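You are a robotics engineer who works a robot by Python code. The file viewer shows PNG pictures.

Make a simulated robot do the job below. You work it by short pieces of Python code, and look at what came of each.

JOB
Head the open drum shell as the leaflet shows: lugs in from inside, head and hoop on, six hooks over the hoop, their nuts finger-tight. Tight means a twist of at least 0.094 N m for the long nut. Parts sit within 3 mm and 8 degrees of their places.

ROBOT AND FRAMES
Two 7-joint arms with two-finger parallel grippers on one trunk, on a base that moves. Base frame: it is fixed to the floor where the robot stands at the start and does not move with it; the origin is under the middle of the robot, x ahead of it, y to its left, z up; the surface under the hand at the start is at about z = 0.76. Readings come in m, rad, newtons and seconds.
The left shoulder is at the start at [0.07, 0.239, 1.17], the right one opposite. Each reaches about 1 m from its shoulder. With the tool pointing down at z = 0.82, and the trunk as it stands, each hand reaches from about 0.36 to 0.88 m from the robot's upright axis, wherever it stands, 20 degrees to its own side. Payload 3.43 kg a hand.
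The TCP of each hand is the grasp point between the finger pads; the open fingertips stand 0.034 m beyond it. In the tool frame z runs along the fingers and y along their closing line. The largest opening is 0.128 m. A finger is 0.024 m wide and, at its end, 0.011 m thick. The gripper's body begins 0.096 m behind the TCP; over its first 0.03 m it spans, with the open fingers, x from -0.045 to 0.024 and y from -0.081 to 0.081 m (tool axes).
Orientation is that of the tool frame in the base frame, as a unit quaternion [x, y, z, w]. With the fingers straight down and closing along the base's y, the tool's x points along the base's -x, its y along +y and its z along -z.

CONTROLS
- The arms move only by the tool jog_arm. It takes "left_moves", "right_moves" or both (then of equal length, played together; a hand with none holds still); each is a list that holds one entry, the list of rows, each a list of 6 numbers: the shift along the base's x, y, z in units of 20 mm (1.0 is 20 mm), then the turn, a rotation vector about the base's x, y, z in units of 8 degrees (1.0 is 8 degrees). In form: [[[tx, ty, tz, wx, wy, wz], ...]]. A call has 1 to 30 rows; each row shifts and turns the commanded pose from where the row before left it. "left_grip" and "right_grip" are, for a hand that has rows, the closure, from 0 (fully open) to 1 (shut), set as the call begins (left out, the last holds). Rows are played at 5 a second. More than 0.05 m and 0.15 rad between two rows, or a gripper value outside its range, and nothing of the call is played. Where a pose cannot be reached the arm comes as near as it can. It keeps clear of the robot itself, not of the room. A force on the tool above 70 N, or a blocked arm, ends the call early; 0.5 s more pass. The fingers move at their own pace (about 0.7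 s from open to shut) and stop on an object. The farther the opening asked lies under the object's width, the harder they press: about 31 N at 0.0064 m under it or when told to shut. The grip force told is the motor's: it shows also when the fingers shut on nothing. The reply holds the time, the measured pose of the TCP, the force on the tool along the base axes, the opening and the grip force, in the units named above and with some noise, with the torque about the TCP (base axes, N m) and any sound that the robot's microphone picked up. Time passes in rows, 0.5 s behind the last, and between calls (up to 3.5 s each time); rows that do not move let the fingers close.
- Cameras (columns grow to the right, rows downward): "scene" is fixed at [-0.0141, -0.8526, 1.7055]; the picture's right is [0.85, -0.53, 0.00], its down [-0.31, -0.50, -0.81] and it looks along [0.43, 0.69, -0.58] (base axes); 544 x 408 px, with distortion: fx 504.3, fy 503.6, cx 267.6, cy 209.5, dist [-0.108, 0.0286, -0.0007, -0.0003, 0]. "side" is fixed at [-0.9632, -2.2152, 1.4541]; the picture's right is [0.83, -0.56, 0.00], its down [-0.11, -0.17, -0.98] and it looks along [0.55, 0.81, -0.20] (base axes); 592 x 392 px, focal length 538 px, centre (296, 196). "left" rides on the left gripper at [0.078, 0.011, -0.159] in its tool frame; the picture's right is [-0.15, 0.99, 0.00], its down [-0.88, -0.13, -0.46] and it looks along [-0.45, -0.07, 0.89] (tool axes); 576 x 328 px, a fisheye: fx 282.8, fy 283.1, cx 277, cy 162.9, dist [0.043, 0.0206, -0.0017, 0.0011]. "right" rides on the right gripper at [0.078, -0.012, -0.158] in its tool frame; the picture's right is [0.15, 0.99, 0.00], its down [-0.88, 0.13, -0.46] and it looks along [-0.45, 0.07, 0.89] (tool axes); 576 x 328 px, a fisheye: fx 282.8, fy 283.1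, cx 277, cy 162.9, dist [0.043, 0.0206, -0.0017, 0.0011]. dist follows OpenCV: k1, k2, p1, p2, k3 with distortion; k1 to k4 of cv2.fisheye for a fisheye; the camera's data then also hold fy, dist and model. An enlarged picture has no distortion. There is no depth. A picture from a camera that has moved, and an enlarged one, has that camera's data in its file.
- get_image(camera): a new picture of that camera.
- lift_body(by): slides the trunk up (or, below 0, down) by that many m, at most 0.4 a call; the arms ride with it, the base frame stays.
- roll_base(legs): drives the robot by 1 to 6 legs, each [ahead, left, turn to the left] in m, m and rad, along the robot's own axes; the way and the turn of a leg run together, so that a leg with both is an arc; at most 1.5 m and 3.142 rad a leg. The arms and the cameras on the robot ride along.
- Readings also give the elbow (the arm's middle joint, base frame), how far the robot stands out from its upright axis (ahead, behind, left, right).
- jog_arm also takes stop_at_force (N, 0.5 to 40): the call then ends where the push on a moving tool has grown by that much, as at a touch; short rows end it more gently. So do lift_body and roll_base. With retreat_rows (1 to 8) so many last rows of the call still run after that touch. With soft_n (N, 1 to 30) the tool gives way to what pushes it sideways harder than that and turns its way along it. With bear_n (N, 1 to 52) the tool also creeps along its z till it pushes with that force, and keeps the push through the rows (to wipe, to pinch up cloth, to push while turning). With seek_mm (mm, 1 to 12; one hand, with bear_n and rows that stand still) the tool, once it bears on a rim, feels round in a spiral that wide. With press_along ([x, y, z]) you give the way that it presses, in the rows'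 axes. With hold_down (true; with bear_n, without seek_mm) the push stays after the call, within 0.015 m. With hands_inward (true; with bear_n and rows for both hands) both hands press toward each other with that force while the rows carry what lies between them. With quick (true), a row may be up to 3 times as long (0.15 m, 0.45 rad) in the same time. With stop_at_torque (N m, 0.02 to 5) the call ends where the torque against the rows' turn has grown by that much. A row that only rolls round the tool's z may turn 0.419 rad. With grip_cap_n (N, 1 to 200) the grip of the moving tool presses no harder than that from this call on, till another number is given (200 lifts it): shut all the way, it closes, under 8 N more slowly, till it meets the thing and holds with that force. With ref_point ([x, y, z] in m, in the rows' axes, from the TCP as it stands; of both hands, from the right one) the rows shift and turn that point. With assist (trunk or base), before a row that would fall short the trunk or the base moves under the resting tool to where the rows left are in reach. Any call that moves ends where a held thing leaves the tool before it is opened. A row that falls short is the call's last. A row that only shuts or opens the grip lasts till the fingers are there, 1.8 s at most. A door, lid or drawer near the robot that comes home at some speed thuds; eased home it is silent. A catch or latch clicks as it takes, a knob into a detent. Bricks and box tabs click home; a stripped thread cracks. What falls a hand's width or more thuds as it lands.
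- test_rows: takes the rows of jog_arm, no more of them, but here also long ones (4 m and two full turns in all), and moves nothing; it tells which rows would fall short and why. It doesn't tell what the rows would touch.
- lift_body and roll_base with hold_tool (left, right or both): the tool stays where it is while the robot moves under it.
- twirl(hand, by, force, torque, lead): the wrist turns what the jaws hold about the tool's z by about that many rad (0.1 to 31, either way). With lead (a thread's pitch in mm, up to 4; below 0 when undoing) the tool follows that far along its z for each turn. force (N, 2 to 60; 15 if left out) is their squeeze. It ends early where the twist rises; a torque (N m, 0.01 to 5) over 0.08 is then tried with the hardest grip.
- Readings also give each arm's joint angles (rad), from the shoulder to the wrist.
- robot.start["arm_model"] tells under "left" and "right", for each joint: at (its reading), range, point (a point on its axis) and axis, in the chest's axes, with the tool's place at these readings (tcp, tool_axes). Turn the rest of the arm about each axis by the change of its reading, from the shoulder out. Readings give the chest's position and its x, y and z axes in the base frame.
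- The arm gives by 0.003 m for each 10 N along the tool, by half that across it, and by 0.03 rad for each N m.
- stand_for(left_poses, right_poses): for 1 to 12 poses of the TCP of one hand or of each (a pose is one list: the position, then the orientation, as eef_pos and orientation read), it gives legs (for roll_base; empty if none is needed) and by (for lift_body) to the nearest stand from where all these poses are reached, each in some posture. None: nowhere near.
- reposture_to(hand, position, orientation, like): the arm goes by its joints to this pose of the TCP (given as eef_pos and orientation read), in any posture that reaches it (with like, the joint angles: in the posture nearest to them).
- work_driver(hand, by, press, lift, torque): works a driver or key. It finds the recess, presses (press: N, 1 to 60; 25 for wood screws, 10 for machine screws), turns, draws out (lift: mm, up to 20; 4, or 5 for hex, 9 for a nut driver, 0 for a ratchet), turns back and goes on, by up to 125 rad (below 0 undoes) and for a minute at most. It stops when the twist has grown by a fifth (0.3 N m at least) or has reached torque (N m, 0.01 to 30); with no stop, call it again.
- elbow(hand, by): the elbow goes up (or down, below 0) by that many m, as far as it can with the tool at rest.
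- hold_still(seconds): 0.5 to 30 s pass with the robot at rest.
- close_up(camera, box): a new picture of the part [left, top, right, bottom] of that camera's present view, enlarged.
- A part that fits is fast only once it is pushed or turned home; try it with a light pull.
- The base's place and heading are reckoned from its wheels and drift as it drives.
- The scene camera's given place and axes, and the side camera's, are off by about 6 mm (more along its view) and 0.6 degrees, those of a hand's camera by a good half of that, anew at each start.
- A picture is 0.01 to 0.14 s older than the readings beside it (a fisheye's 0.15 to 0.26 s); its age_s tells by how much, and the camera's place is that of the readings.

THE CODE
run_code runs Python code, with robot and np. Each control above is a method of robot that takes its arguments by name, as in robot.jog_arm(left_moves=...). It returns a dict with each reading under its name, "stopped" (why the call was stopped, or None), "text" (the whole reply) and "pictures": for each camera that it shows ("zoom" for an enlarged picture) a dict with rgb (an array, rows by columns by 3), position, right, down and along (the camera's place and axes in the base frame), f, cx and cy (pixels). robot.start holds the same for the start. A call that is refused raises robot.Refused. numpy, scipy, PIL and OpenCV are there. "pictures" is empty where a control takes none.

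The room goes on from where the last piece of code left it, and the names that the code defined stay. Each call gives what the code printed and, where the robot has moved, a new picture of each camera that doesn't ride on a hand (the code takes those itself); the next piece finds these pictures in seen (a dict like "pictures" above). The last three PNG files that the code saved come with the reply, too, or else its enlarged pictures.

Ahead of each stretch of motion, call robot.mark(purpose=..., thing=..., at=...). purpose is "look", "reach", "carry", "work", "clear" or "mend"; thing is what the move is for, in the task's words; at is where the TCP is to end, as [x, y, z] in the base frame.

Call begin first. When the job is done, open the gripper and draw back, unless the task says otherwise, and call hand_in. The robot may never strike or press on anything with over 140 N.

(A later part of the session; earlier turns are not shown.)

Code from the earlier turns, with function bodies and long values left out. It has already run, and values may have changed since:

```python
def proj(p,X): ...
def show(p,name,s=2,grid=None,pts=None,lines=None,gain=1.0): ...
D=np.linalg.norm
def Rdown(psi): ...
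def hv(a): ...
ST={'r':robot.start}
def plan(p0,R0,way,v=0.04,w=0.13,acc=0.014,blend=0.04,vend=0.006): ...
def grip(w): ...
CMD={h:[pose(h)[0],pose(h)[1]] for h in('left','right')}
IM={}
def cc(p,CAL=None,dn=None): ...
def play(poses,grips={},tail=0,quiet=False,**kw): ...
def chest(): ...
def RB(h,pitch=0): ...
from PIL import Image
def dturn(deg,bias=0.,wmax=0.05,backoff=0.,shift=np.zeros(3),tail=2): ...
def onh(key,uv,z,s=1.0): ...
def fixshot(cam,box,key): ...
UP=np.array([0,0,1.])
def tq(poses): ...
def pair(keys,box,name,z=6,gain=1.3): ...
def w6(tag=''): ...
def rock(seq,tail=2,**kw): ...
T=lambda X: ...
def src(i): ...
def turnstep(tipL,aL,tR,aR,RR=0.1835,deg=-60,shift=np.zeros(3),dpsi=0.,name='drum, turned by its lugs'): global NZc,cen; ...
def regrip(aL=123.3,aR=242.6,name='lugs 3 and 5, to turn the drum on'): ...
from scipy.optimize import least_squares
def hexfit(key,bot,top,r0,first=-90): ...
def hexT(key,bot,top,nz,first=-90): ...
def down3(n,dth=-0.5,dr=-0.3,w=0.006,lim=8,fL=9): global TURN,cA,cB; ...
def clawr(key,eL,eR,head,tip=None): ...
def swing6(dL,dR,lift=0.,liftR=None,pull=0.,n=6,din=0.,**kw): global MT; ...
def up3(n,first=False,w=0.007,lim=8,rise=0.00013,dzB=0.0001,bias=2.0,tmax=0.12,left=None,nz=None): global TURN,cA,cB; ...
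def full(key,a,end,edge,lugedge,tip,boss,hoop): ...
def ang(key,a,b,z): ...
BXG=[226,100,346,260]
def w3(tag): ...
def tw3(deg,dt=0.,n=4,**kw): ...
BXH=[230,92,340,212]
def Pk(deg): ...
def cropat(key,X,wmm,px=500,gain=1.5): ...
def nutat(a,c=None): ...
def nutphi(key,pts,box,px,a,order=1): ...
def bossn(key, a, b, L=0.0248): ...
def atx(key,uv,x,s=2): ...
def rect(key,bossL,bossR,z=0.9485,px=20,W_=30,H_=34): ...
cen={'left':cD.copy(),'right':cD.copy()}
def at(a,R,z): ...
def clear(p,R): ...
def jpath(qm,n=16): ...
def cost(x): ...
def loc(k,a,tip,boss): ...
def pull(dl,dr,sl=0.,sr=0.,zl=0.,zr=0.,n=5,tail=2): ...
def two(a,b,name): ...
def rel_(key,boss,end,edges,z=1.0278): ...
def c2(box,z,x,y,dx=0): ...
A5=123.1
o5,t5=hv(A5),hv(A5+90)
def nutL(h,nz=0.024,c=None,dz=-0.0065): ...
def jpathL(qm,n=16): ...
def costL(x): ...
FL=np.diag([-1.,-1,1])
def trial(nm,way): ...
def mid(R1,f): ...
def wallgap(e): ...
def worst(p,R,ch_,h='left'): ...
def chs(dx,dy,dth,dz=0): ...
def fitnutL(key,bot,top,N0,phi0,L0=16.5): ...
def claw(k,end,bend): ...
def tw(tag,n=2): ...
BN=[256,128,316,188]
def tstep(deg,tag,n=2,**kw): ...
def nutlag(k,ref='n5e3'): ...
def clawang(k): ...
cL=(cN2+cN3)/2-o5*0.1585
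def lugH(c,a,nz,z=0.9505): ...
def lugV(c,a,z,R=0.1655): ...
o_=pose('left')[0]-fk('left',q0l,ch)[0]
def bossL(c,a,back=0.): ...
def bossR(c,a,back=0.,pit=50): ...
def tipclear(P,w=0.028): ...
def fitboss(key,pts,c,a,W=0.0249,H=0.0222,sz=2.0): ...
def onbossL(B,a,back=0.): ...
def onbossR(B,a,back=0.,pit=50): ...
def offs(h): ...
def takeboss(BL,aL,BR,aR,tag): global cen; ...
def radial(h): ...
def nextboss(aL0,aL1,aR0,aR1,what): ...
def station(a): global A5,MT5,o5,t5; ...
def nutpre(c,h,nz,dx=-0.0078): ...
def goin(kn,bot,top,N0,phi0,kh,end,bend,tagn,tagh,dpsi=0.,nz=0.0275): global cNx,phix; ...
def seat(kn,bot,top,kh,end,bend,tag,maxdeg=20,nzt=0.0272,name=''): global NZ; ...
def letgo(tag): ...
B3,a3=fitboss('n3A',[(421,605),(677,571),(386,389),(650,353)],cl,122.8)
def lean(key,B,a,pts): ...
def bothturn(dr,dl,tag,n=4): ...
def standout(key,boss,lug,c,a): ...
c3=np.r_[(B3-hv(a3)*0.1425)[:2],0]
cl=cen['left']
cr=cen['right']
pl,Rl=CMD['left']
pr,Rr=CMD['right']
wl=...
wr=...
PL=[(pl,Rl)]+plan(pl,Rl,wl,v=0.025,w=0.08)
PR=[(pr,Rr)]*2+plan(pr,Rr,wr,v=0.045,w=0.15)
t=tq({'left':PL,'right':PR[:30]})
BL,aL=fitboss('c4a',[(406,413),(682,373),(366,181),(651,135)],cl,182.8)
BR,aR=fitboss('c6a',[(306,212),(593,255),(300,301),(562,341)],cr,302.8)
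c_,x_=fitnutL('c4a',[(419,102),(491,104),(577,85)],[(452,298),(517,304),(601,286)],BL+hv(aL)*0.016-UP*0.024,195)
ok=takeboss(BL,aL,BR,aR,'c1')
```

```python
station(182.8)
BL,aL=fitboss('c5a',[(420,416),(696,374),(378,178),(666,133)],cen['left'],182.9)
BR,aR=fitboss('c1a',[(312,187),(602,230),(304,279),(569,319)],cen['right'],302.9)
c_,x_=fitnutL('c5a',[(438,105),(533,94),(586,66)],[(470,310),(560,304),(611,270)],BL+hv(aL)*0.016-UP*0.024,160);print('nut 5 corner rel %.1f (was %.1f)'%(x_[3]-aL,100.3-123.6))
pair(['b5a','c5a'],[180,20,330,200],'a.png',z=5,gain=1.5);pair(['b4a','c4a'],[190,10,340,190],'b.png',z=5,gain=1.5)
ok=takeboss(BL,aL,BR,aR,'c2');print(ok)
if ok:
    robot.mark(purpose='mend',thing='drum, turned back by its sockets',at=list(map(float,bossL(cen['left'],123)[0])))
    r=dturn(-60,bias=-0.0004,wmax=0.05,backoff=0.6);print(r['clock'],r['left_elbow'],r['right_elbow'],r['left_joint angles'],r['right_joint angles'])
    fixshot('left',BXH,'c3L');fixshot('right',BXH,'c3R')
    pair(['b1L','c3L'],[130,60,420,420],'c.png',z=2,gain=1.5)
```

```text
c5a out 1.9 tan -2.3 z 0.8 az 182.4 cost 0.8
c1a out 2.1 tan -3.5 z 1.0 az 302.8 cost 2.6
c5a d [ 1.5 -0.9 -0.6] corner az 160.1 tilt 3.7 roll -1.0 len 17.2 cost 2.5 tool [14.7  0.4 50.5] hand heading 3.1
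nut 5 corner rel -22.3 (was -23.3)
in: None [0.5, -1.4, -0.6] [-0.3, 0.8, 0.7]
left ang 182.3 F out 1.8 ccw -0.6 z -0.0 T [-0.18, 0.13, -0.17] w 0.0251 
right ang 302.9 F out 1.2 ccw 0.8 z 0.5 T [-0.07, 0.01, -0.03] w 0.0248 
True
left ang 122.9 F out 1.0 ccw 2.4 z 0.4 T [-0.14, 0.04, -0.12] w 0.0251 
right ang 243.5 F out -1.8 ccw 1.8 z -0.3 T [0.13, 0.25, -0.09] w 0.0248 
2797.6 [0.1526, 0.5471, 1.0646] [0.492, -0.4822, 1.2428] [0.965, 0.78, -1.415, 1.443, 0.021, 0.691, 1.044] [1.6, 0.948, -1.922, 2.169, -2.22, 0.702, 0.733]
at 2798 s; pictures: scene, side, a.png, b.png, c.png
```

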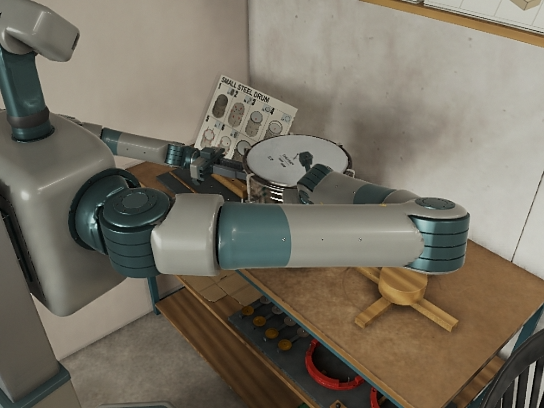

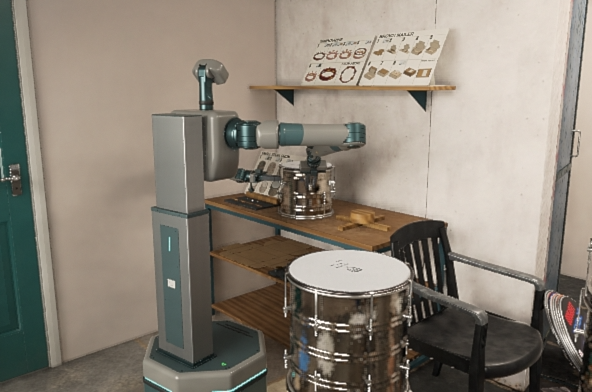

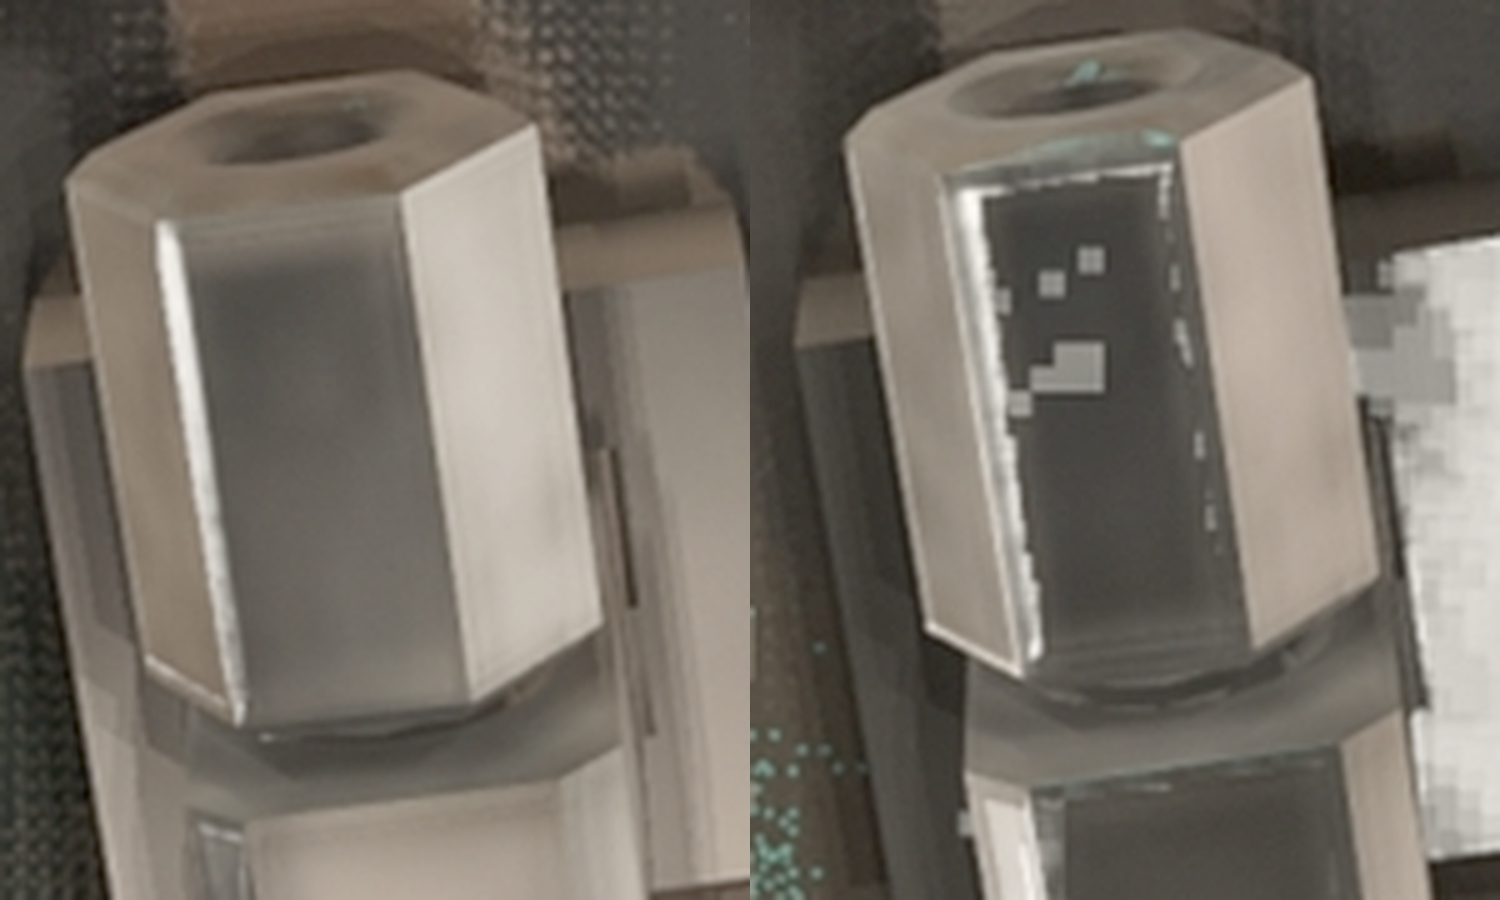

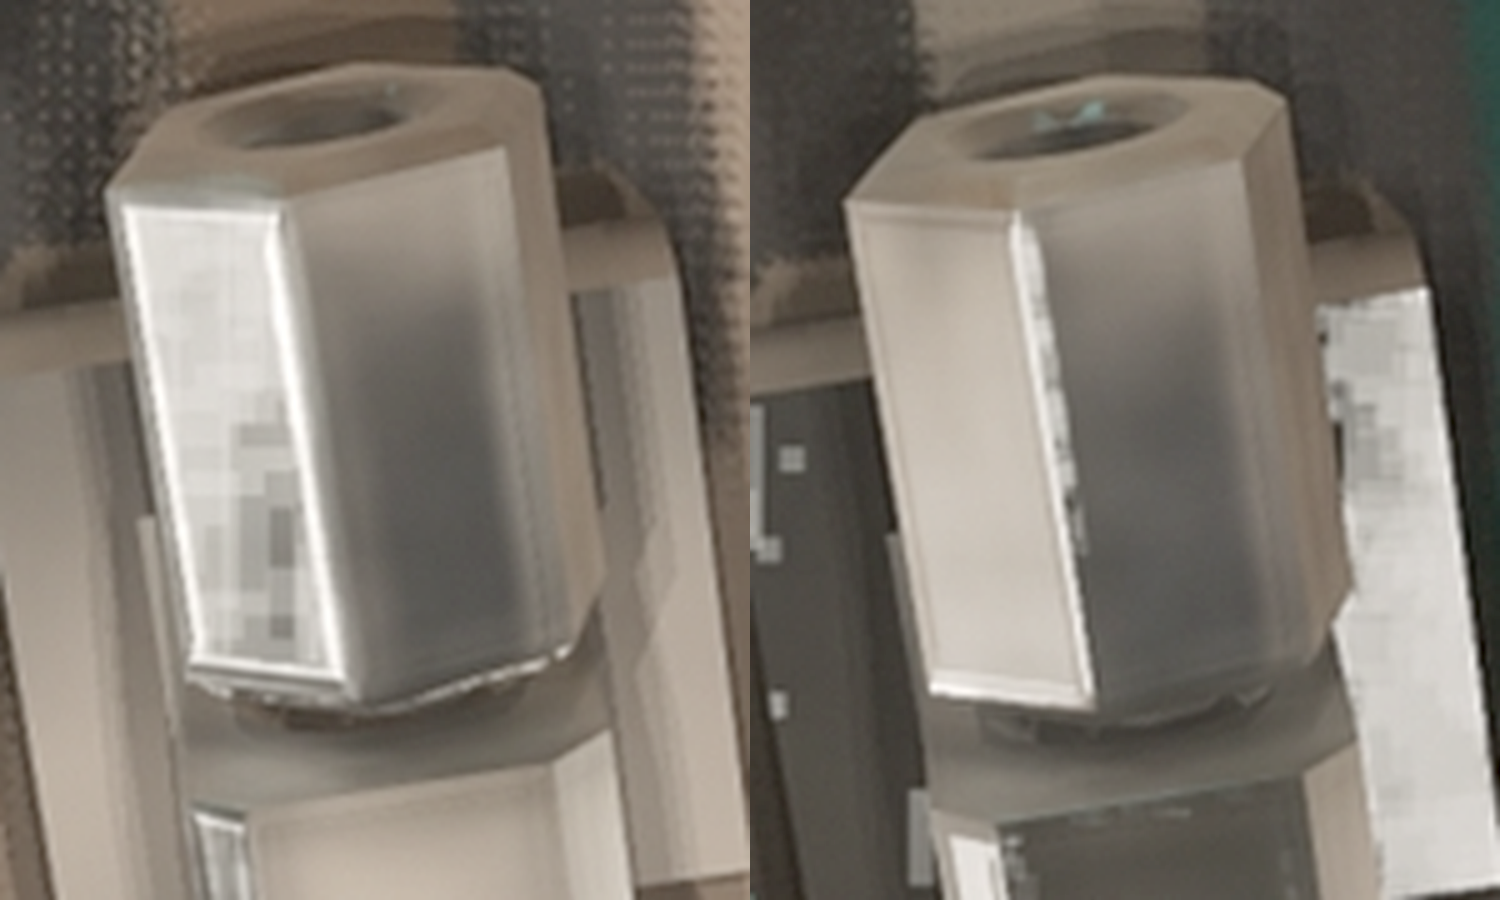

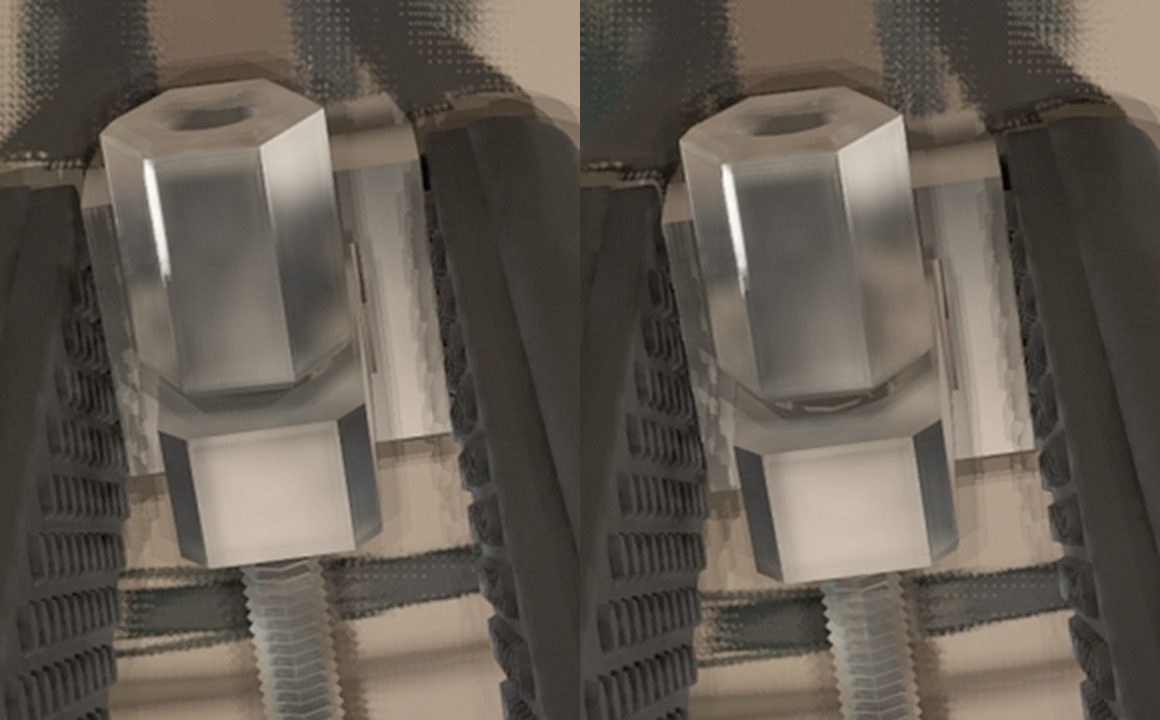

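```python
import inspect
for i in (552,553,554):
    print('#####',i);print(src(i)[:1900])
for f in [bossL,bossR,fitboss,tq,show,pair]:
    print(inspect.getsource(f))
print(BXH,BXG,BN)
fixshot('scene',[200,60,440,240],'sc0');show(cc(IM['sc0']),'a.png',2)
show(cc(IM['c3L']),'b.png',1.2,gain=1.5);show(cc(IM['c3R']),'c.png',1.2,gain=1.5)
```

```text
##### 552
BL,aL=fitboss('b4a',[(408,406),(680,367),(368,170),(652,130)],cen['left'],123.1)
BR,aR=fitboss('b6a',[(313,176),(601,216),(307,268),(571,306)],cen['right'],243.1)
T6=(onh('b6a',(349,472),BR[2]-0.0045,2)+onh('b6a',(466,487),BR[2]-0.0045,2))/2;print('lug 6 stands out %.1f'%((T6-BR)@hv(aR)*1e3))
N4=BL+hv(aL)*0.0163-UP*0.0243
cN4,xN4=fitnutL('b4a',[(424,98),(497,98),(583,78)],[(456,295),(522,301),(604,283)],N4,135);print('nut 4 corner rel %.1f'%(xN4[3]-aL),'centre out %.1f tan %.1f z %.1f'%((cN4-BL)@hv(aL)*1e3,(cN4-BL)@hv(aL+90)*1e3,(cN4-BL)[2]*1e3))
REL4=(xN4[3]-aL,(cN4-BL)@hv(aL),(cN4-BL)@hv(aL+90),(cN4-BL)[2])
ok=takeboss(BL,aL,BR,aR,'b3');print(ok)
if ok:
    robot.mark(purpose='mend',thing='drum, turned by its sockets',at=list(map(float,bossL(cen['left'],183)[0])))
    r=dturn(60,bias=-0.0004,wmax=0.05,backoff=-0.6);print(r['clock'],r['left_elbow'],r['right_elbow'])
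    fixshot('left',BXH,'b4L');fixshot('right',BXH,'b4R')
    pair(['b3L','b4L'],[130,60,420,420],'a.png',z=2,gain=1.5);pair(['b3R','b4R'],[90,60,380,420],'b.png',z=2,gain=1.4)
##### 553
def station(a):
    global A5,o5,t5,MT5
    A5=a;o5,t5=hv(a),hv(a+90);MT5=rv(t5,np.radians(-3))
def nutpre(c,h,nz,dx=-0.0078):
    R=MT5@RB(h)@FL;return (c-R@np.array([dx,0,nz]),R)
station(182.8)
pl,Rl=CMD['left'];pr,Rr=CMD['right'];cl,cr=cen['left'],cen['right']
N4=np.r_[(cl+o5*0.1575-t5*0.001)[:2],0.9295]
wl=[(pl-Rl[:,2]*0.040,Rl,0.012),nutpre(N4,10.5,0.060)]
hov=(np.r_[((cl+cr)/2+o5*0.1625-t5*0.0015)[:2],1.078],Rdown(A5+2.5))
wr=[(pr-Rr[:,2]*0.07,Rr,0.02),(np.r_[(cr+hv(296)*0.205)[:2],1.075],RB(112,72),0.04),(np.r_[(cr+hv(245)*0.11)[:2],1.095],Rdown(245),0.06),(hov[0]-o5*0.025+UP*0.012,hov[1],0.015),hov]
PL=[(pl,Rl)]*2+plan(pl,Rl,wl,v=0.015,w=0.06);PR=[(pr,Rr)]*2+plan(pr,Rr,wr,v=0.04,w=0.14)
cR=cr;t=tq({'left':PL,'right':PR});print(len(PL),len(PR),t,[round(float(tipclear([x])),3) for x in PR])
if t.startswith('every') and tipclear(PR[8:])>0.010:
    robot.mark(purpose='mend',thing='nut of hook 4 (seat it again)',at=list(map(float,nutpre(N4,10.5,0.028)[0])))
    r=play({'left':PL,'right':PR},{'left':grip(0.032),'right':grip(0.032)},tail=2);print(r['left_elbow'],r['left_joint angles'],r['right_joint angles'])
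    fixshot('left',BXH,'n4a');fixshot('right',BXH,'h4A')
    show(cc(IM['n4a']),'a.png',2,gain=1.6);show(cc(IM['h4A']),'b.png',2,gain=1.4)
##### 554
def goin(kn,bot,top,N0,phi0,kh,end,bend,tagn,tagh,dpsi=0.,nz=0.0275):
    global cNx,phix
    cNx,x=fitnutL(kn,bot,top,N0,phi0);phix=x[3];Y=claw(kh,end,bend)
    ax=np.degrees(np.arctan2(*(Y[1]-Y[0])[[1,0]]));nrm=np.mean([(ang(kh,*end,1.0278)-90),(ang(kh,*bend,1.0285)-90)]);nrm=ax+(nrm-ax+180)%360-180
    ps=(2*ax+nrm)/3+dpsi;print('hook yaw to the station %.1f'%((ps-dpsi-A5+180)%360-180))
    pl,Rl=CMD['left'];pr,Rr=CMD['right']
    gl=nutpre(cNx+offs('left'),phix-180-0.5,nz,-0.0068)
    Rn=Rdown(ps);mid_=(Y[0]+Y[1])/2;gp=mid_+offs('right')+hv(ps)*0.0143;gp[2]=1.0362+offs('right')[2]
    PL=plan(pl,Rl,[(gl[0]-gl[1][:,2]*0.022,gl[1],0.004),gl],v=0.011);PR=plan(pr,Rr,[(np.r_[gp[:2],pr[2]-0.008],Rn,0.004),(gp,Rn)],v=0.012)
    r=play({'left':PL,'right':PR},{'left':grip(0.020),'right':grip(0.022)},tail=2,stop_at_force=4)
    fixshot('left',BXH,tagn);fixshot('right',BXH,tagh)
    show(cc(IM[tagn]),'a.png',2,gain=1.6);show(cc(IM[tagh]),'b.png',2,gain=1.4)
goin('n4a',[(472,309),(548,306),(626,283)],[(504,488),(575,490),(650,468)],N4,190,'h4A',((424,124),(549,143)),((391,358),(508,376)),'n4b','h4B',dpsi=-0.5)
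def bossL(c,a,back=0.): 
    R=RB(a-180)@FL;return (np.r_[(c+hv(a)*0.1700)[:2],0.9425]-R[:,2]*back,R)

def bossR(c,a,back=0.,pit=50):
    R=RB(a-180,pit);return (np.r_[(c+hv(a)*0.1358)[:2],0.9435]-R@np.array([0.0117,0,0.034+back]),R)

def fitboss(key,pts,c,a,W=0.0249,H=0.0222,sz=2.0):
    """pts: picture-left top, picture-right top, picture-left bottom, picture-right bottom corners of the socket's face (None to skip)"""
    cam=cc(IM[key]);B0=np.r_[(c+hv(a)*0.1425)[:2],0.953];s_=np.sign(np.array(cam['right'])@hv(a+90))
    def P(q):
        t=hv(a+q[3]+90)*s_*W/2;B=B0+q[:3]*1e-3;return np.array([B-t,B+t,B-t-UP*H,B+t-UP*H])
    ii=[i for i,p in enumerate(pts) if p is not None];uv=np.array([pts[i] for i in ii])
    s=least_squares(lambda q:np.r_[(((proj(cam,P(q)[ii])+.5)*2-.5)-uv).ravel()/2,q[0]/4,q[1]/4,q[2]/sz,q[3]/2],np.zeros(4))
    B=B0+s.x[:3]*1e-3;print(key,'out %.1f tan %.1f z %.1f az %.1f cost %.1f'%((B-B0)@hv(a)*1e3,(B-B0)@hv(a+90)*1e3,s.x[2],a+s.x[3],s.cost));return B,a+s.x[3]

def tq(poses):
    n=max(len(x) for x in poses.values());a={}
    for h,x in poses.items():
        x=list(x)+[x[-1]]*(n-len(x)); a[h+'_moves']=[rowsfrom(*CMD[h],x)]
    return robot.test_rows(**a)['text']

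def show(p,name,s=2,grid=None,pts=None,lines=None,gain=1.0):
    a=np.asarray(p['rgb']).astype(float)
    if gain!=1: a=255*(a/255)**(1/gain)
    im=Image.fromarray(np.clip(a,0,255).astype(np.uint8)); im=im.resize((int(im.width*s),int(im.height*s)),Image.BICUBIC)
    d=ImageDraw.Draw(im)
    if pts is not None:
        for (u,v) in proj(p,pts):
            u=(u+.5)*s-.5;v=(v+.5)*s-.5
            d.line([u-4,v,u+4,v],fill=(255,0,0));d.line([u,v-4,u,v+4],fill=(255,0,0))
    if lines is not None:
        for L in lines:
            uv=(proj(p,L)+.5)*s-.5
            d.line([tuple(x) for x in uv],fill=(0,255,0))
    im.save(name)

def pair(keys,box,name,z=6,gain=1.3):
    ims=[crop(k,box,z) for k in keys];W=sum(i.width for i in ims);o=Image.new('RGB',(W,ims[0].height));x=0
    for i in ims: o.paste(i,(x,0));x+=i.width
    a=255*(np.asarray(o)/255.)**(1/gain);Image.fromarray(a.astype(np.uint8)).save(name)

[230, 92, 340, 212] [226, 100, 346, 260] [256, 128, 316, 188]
at 2798 s; pictures: a.png, b.png, c.png
```

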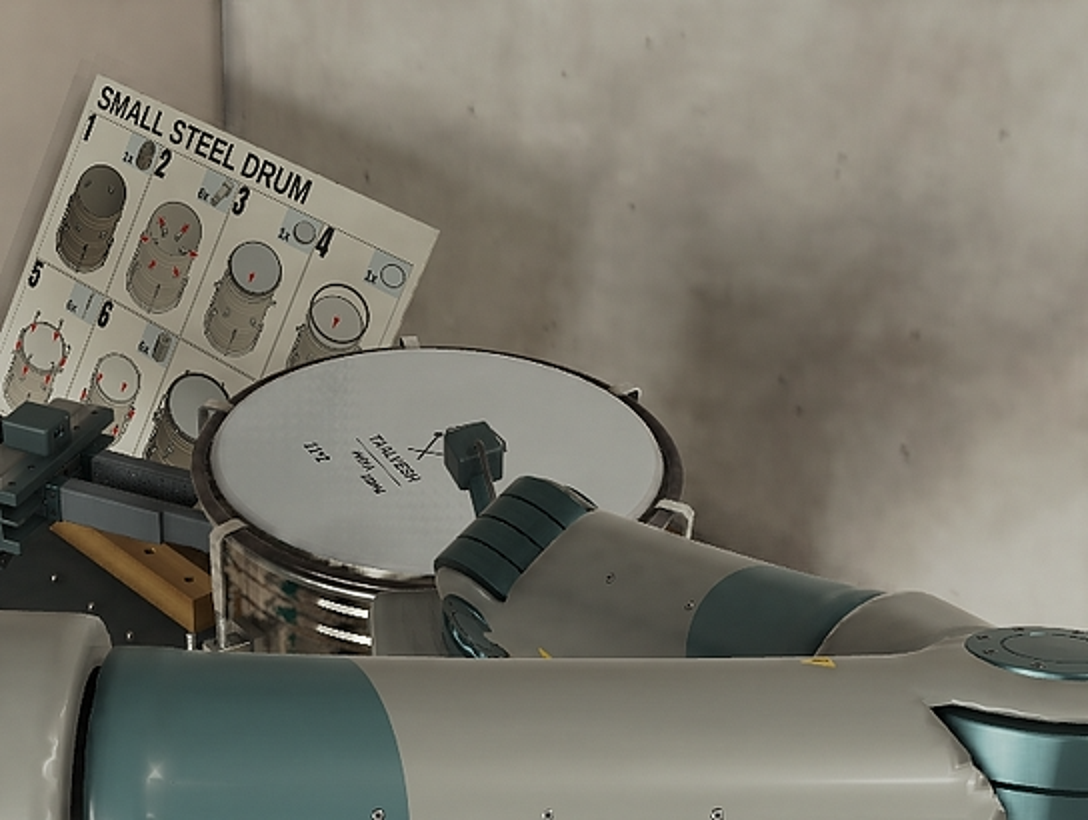

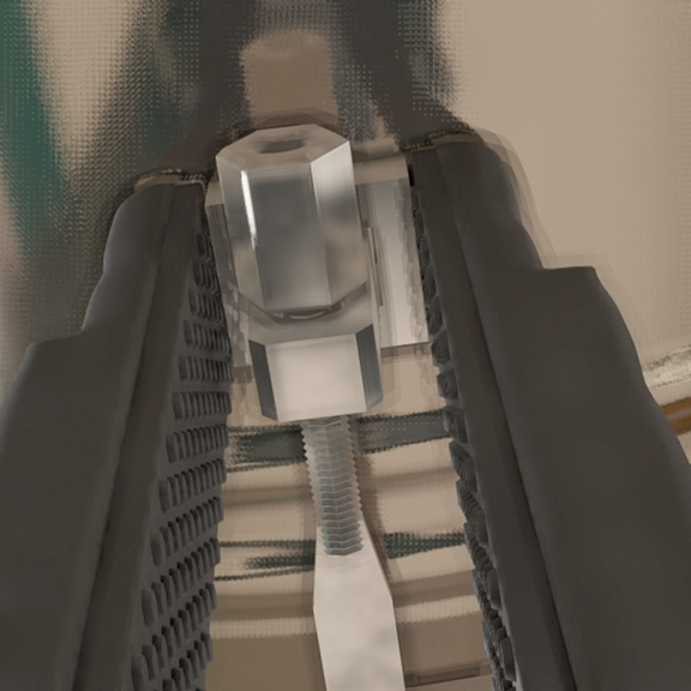

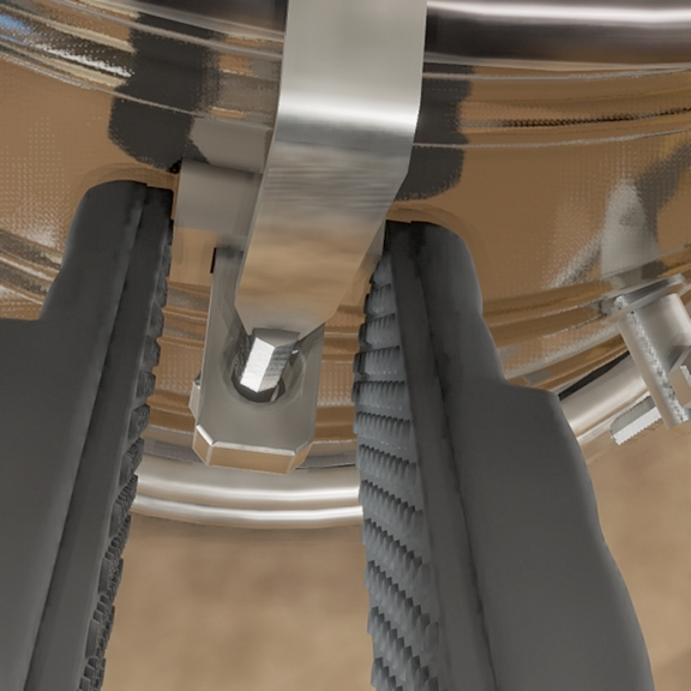

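```python
station(182.9)
pl,Rl=CMD['left'];pr,Rr=CMD['right'];cl,cr=cen['left'],cen['right']
N6=np.r_[(cl+o5*0.1575)[:2],0.9292]
wl=[(pl-Rl[:,2]*0.054,Rl,0.012)]+[(np.r_[(cl+hv(a)*0.228)[:2],z],RB(h_)@FL,0.05) for a,h_,z in((143,-36,0.935),(164,-18,0.927))]+[nutpre(N6,-6,0.073)+(0.012,),nutpre(N6,-6,0.060)]
hov=(np.r_[((cl+cr)/2+o5*0.1625)[:2],1.078],Rdown(A5+1))
wr=[(pr-Rr[:,2]*0.07,Rr,0.02),(np.r_[(cr+hv(238)*0.208)[:2],1.075],RB(56,72),0.03),(np.r_[(cr+hv(208)*0.165)[:2],1.095],Rdown(208),0.04),(hov[0]+UP*0.012,hov[1],0.012),hov]
PL=[(pl,Rl)]*2+plan(pl,Rl,wl,v=0.025,w=0.10);PR=[(pr,Rr)]*2+plan(pr,Rr,wr,v=0.03,w=0.11)
cR=cr;t=tq({'left':PL,'right':PR});print(len(PL),len(PR),t,'\nL',[round(float(tipclear([x],0.028)),3) for x in PL],'\nR',[round(float(tipclear([x])),3) for x in PR])
q0l=np.array(ST['r']['left_joint angles']);o_=np.zeros(3) if 'o_' not in globals() else o_
print(o_,[round(float(worst(*x,chest())[0]),3) for x in PL[::3]])
print(ST['r']['left_elbow'],wallgap(ST['r']['left_elbow']))
```

```text
15 19 every row is in reach 
L [0.0, 0.0, 0.0, 0.012, 0.025, 0.025, 0.027, 0.028, 0.028, 0.028, 0.028, 0.029, 0.029, 0.029, 0.018] 
R [0.0, 0.0, 0.0, 0.003, 0.019, 0.022, 0.024, 0.026, 0.026, 0.023, 0.023, 0.024, 0.027, 0.029, 0.028, 0.027, 0.026, 0.023, 0.013]
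[ 0.0013  0.0032 -0.0031] [0.157, 0.139, 0.111, 0.128, 0.202]
[0.1526, 0.5471, 1.0646] 0.16073799999999994
at 2798 s; pictures: scene, side
```

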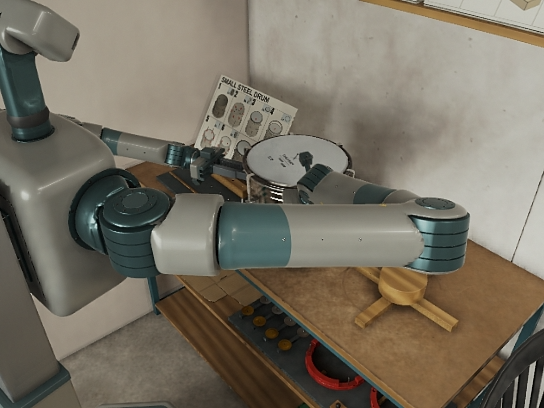

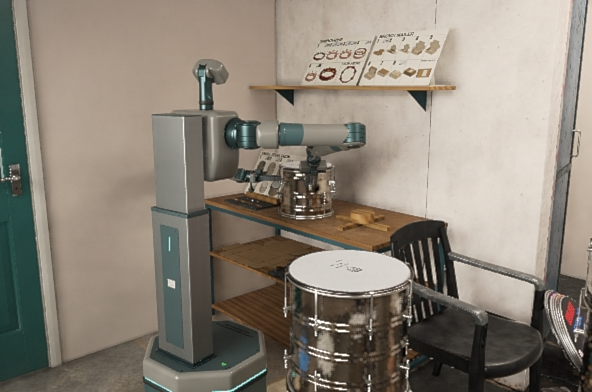

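```python
robot.mark(purpose='mend',thing='nut of hook 6 (seat it again)',at=list(map(float,nutpre(N6,-6,0.028)[0])))
r=play({'left':PL,'right':PR},{'left':grip(0.034),'right':grip(0.034)},tail=2);print(r['left_elbow'],r['left_joint angles'],r['right_joint angles'])
fixshot('left',BXH,'n6A');fixshot('right',BXH,'h6A')
show(cc(IM['n6A']),'a.png',2,gain=1.6);show(cc(IM['h6A']),'b.png',2,gain=1.4)
```

```text
l t 2803.1 p [0.4623 0.121  0.9237] psi -1.6 F [0.02, 0.04, 0.2] T [-0.01, -0.01, 0.0] w 0.034 0.2 err [-2.6  0.8 -0.8] [ 0.2  0.2 -0.1] rows 21
r t 2803.1 p [0.5181 0.1128 1.0792] psi -175.8 F [0.16, -0.05, -0.14] T [-0.02, -0.01, 0.02] w 0.0342 0.1 err [-0.4 -2.6  1.2] [-0.6 -0.   0.3] rows 21
  >> stops so far: 3
[-0.078, 0.2303, 0.824] [-0.175, 0.154, -0.564, 2.251, -0.312, -0.531, 0.316] [1.995, 0.264, -1.939, 1.782, -1.206, 1.269, 1.627]
at 2803 s; pictures: scene, side, a.png, b.png
```

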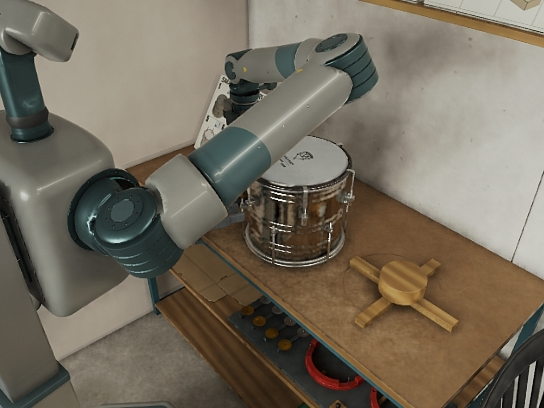

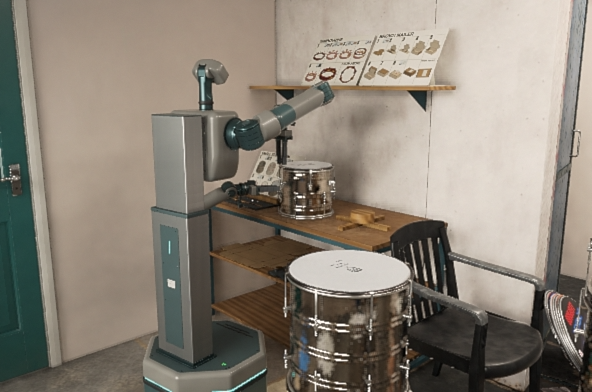

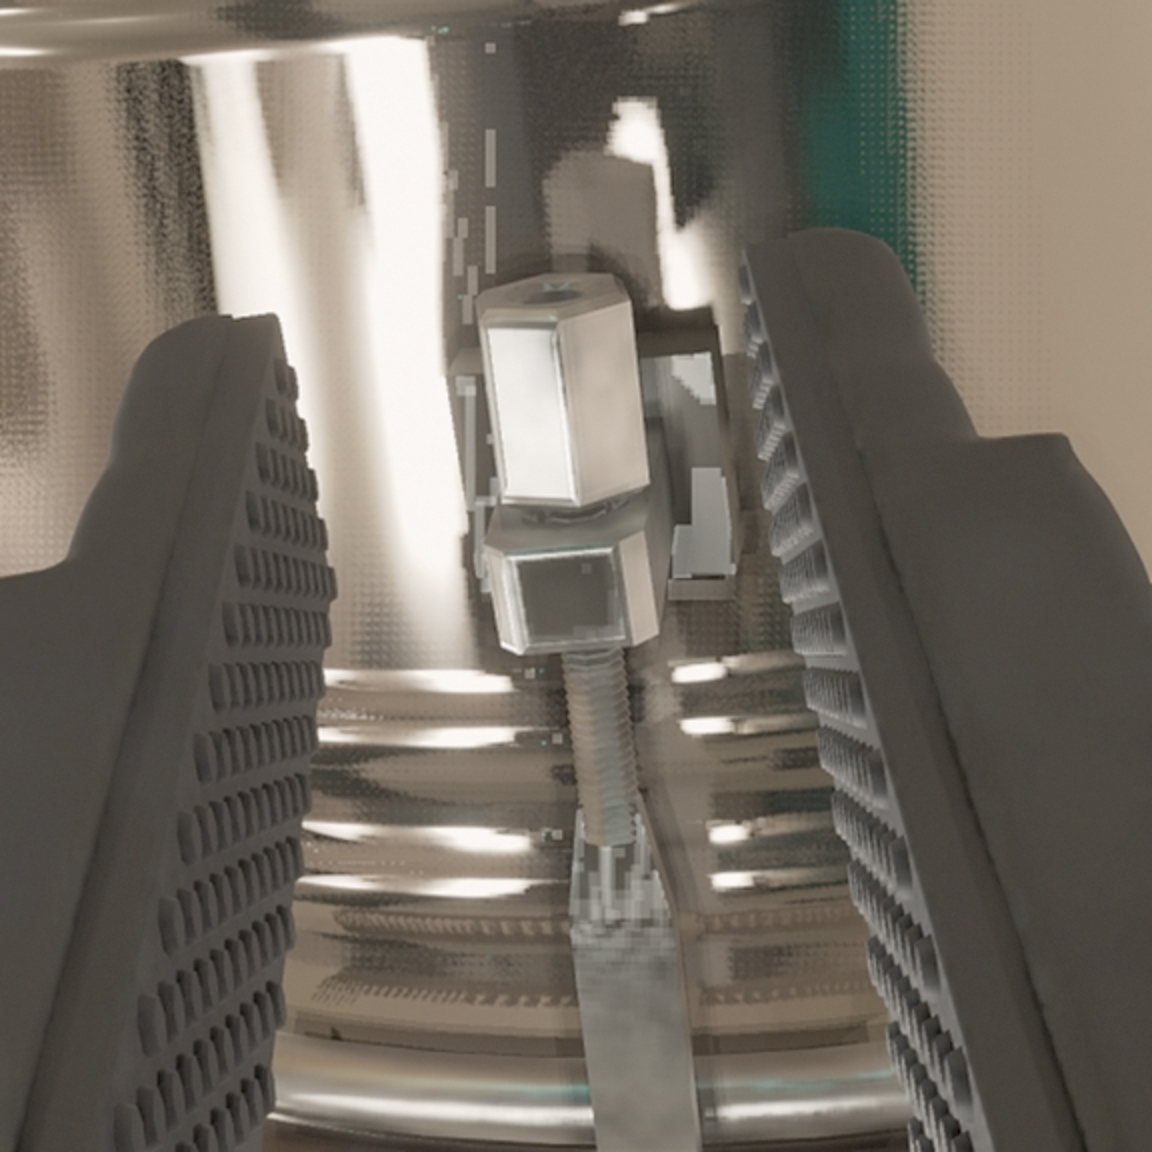

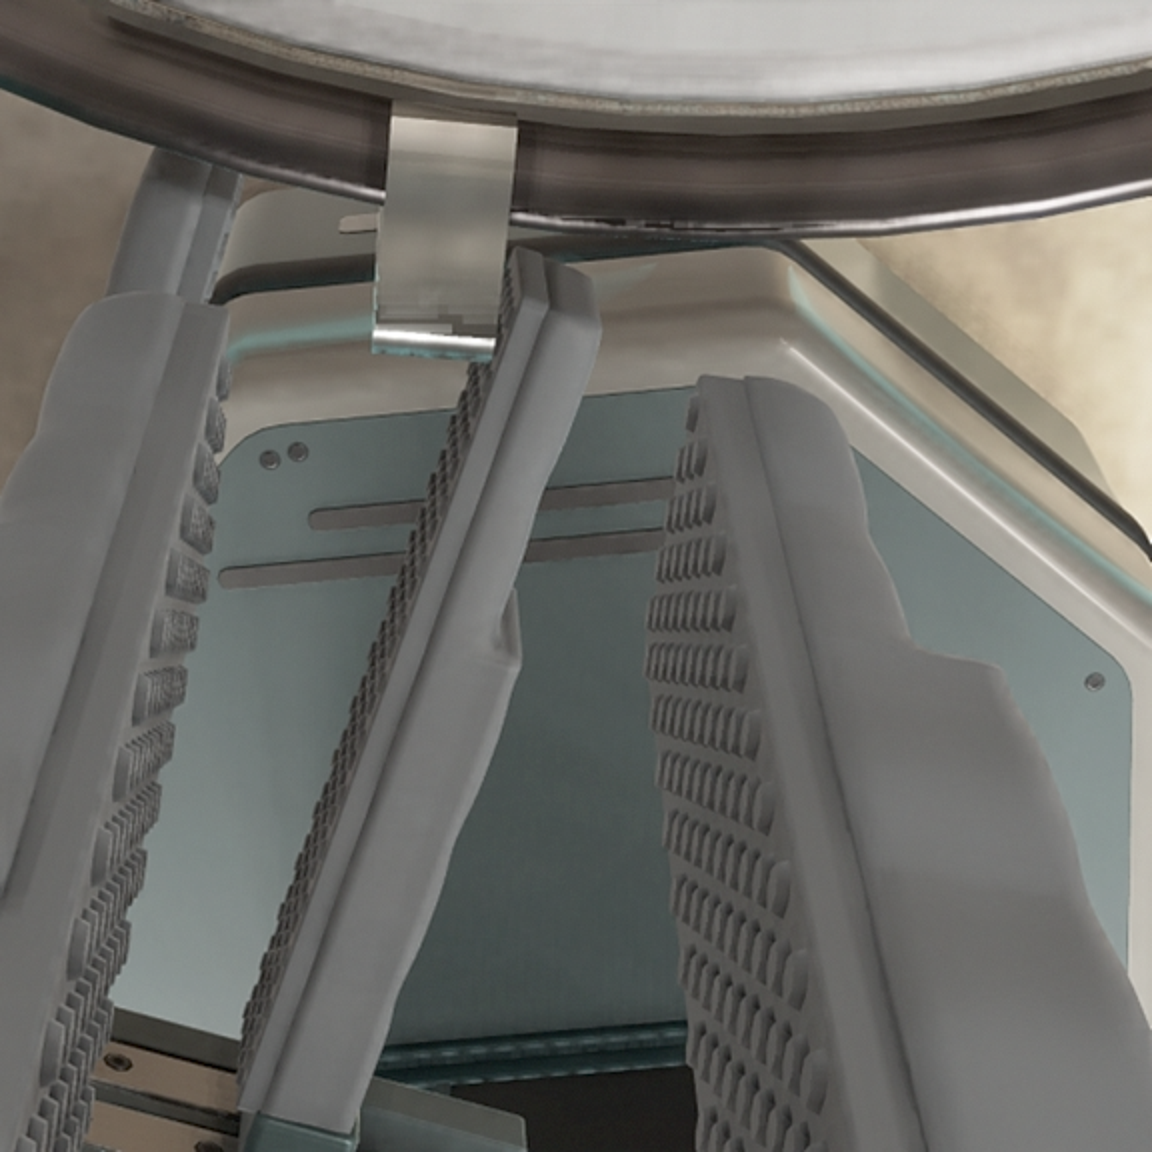

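```python
goin('n6A',[(479,316),(556,319),(630,298)],[(503,499),(578,503),(650,483)],N6,175,'h6A',((391,114),(517,126)),((373,346),(495,356)),'n6B','h6B',dpsi=0.)
```

```text
n6A d [-0.7  1.4 -1. ] corner az 173.8 tilt 3.3 roll -1.5 len 16.9 cost 5.2 tool [-6.6  2.3 58.7] hand heading -6.2
h6A end w 10.0 tool [23.7 -2.7 51.4] normal 187.0
h6A bend w 10.1 tool [ 4.5 -1.7 50.7] normal 187.5
   axis -172.7 psi -175.7
hook yaw to the station 4.4
l t 2805.4 p [0.4982 0.1163 0.9245] psi -1.9 F [0.65, -0.13, -0.01] T [0.0, 0.05, 0.04] w 0.0201 0.1 err [-0.9 -1.4  0.8] [0.3 0.3 0.1] rows 6
r t 2805.4 p [0.5132 0.1123 1.0355] psi -172.4 F [-0.13, 0.16, -0.12] T [0.01, -0.03, 0.01] w 0.0216 0.0 err [-2.3 -4.2  0.5] [-0.6  0.2  0.3] rows 6
  >> stops so far: 3
at 2805 s; pictures: scene, side, a.png, b.png
```

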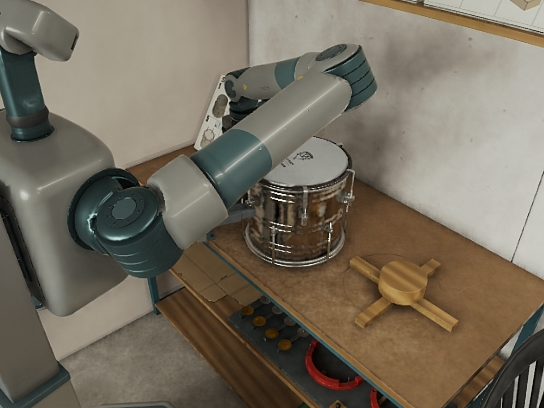

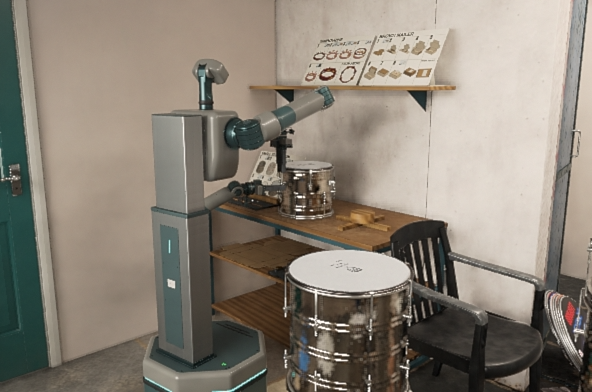

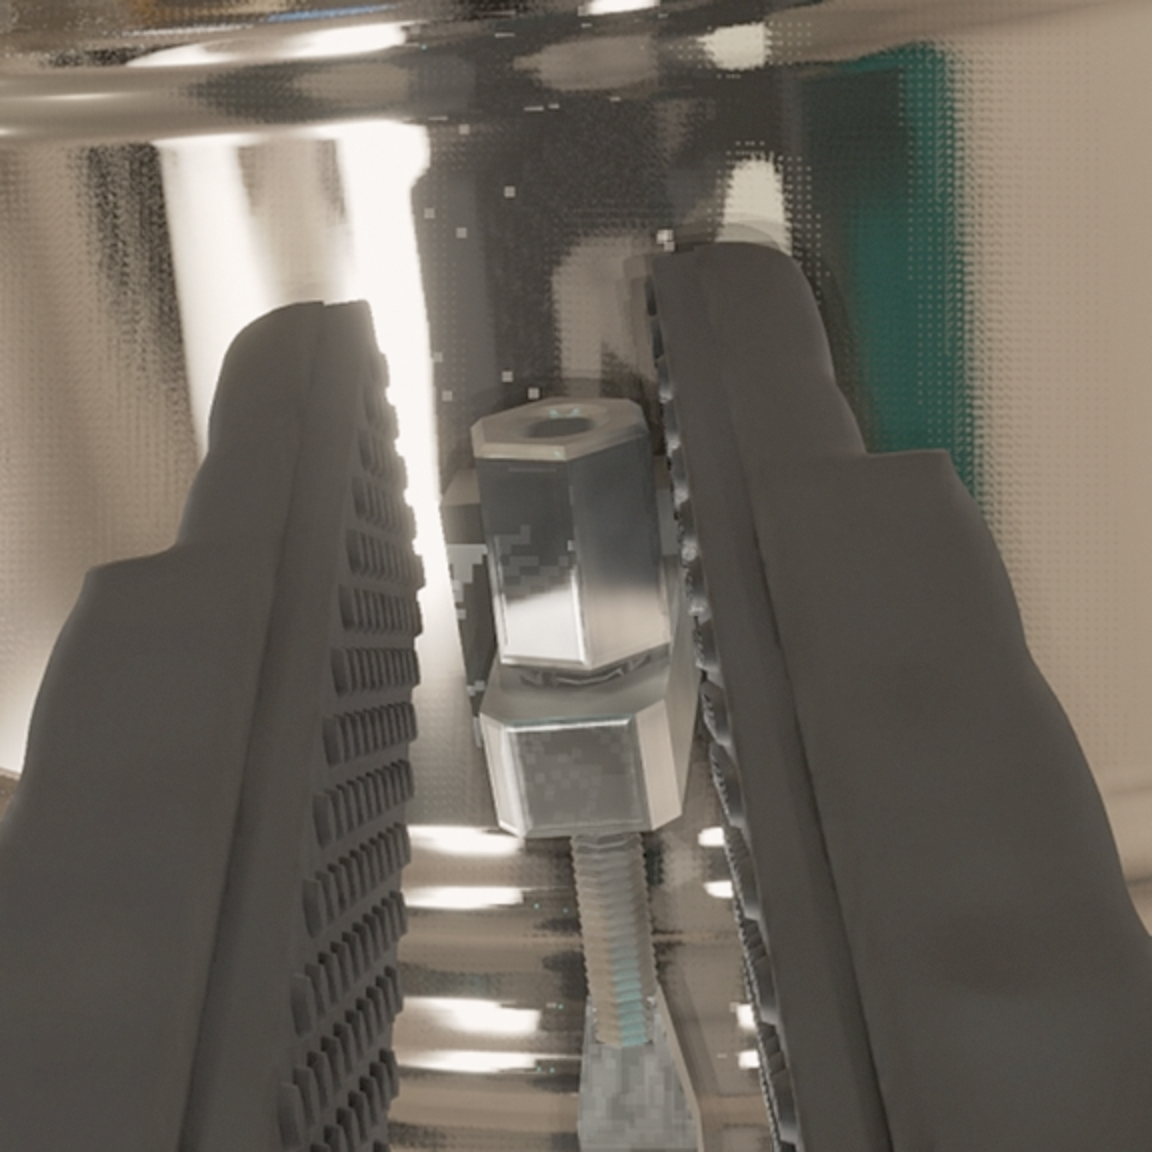

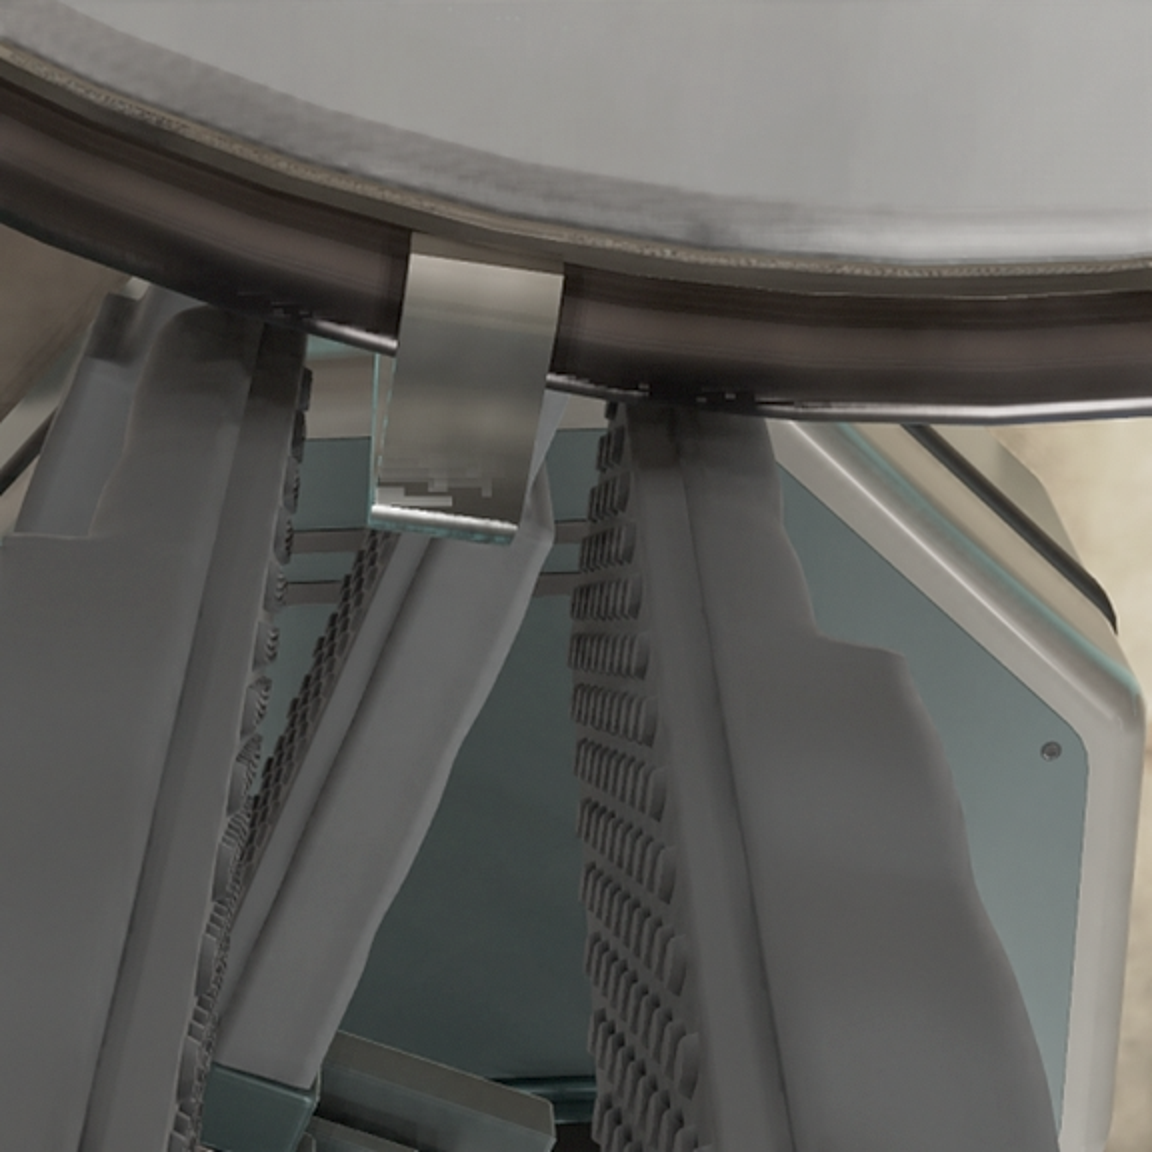

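```python
claw('h6B',((409,252),(564,274)),((370,519),(516,537)))
fitnutL('n6B',[(474,457),(566,460),(651,433)],[(500,660),(588,666),(672,641)],cNx,phix)
```

```text
h6B end w 10.0 tool [26.6 -0.4  7.5] normal 187.3
h6B bend w 9.9 tool [ 8.2 -0.7  6.9] normal 188.0
   axis -173.3 psi -172.4
n6B d [-1.5  1.3 -1.5] corner az 171.6 tilt 2.8 roll -1.8 len 16.5 cost 9.4 tool [-4.6  2.2 23.1] hand heading -6.6
at 2805 s; pictures: none, as the robot has not moved
```

```python
def hoopyaw(key,pts,end,bend,z=1.022,R=None):
    P=np.array([onh(key,p,z,2)[:2] for p in pts])
    f=lambda q:np.r_[(np.hypot(*(P-q[:2]).T)-q[2])*1e3/0.1,(q[2]-0.1515)*1e3/2]
    s=least_squares(f,[*cen['right'][:2],0.1515]);c=s.x[:2]
    Y=claw(key,end,bend);E=Y[0][:2]-c;B=Y[1][:2]-c
    az=np.degrees(np.arctan2(*B[::-1]));ax=np.degrees(np.arctan2(*(Y[1]-Y[0])[[1,0]]));nr=np.mean([(ang(key,*end,1.0278)-90),(ang(key,*bend,1.0285)-90)])
    w=lambda x:(x+180)%360-180
    print(key,'centre',c.round(4),'R %.4f cost %.1f'%(s.x[2],s.cost),'az of bend %.1f'%(az%360),'yaw by axis %.1f by edges %.1f'%(w(ax-az),w(nr-az)),'end at R %.1f'%(D(E)*1e3));return az%360
a_=np.asarray(cc(IM['h6A'])['rgb']);show(cc(IM['h6A']),'a.png',2,gain=1.4)
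im=Image.open('a.png').crop((0,0,1152,400)).resize((1728,600),Image.BICUBIC);im.save('a.png')
hoopyaw('h6A',[(5,93),(100,130),(250,174),(370,201),(560,230),(750,241),(900,237),(1050,213),(1147,192)],((391,114),(517,126)),((373,346),(495,356)))
hoopyaw('h6B',[(5,218),(100,265),(200,301),(380,355),(560,390),(780,419),(950,425),(1147,415)],((409,252),(564,274)),((370,519),(516,537)))
```

```text
h6A end w 10.0 tool [23.7 -2.7 51.4] normal 187.0
h6A bend w 10.1 tool [ 4.5 -1.7 50.7] normal 187.5
   axis -172.7 psi -175.7
h6A centre [0.6797 0.1241] R 0.1508 cost 15.1 az of bend 183.5 yaw by axis 3.9 by edges 3.8 end at R 141.1
h6B end w 10.0 tool [26.6 -0.4  7.5] normal 187.3
h6B bend w 9.9 tool [ 8.2 -0.7  6.9] normal 188.0
   axis -173.3 psi -172.4
h6B centre [0.678  0.1232] R 0.1485 cost 10.4 az of bend 182.9 yaw by axis 3.8 by edges 4.7 end at R 138.7
at 2805 s; pictures: a.png
```

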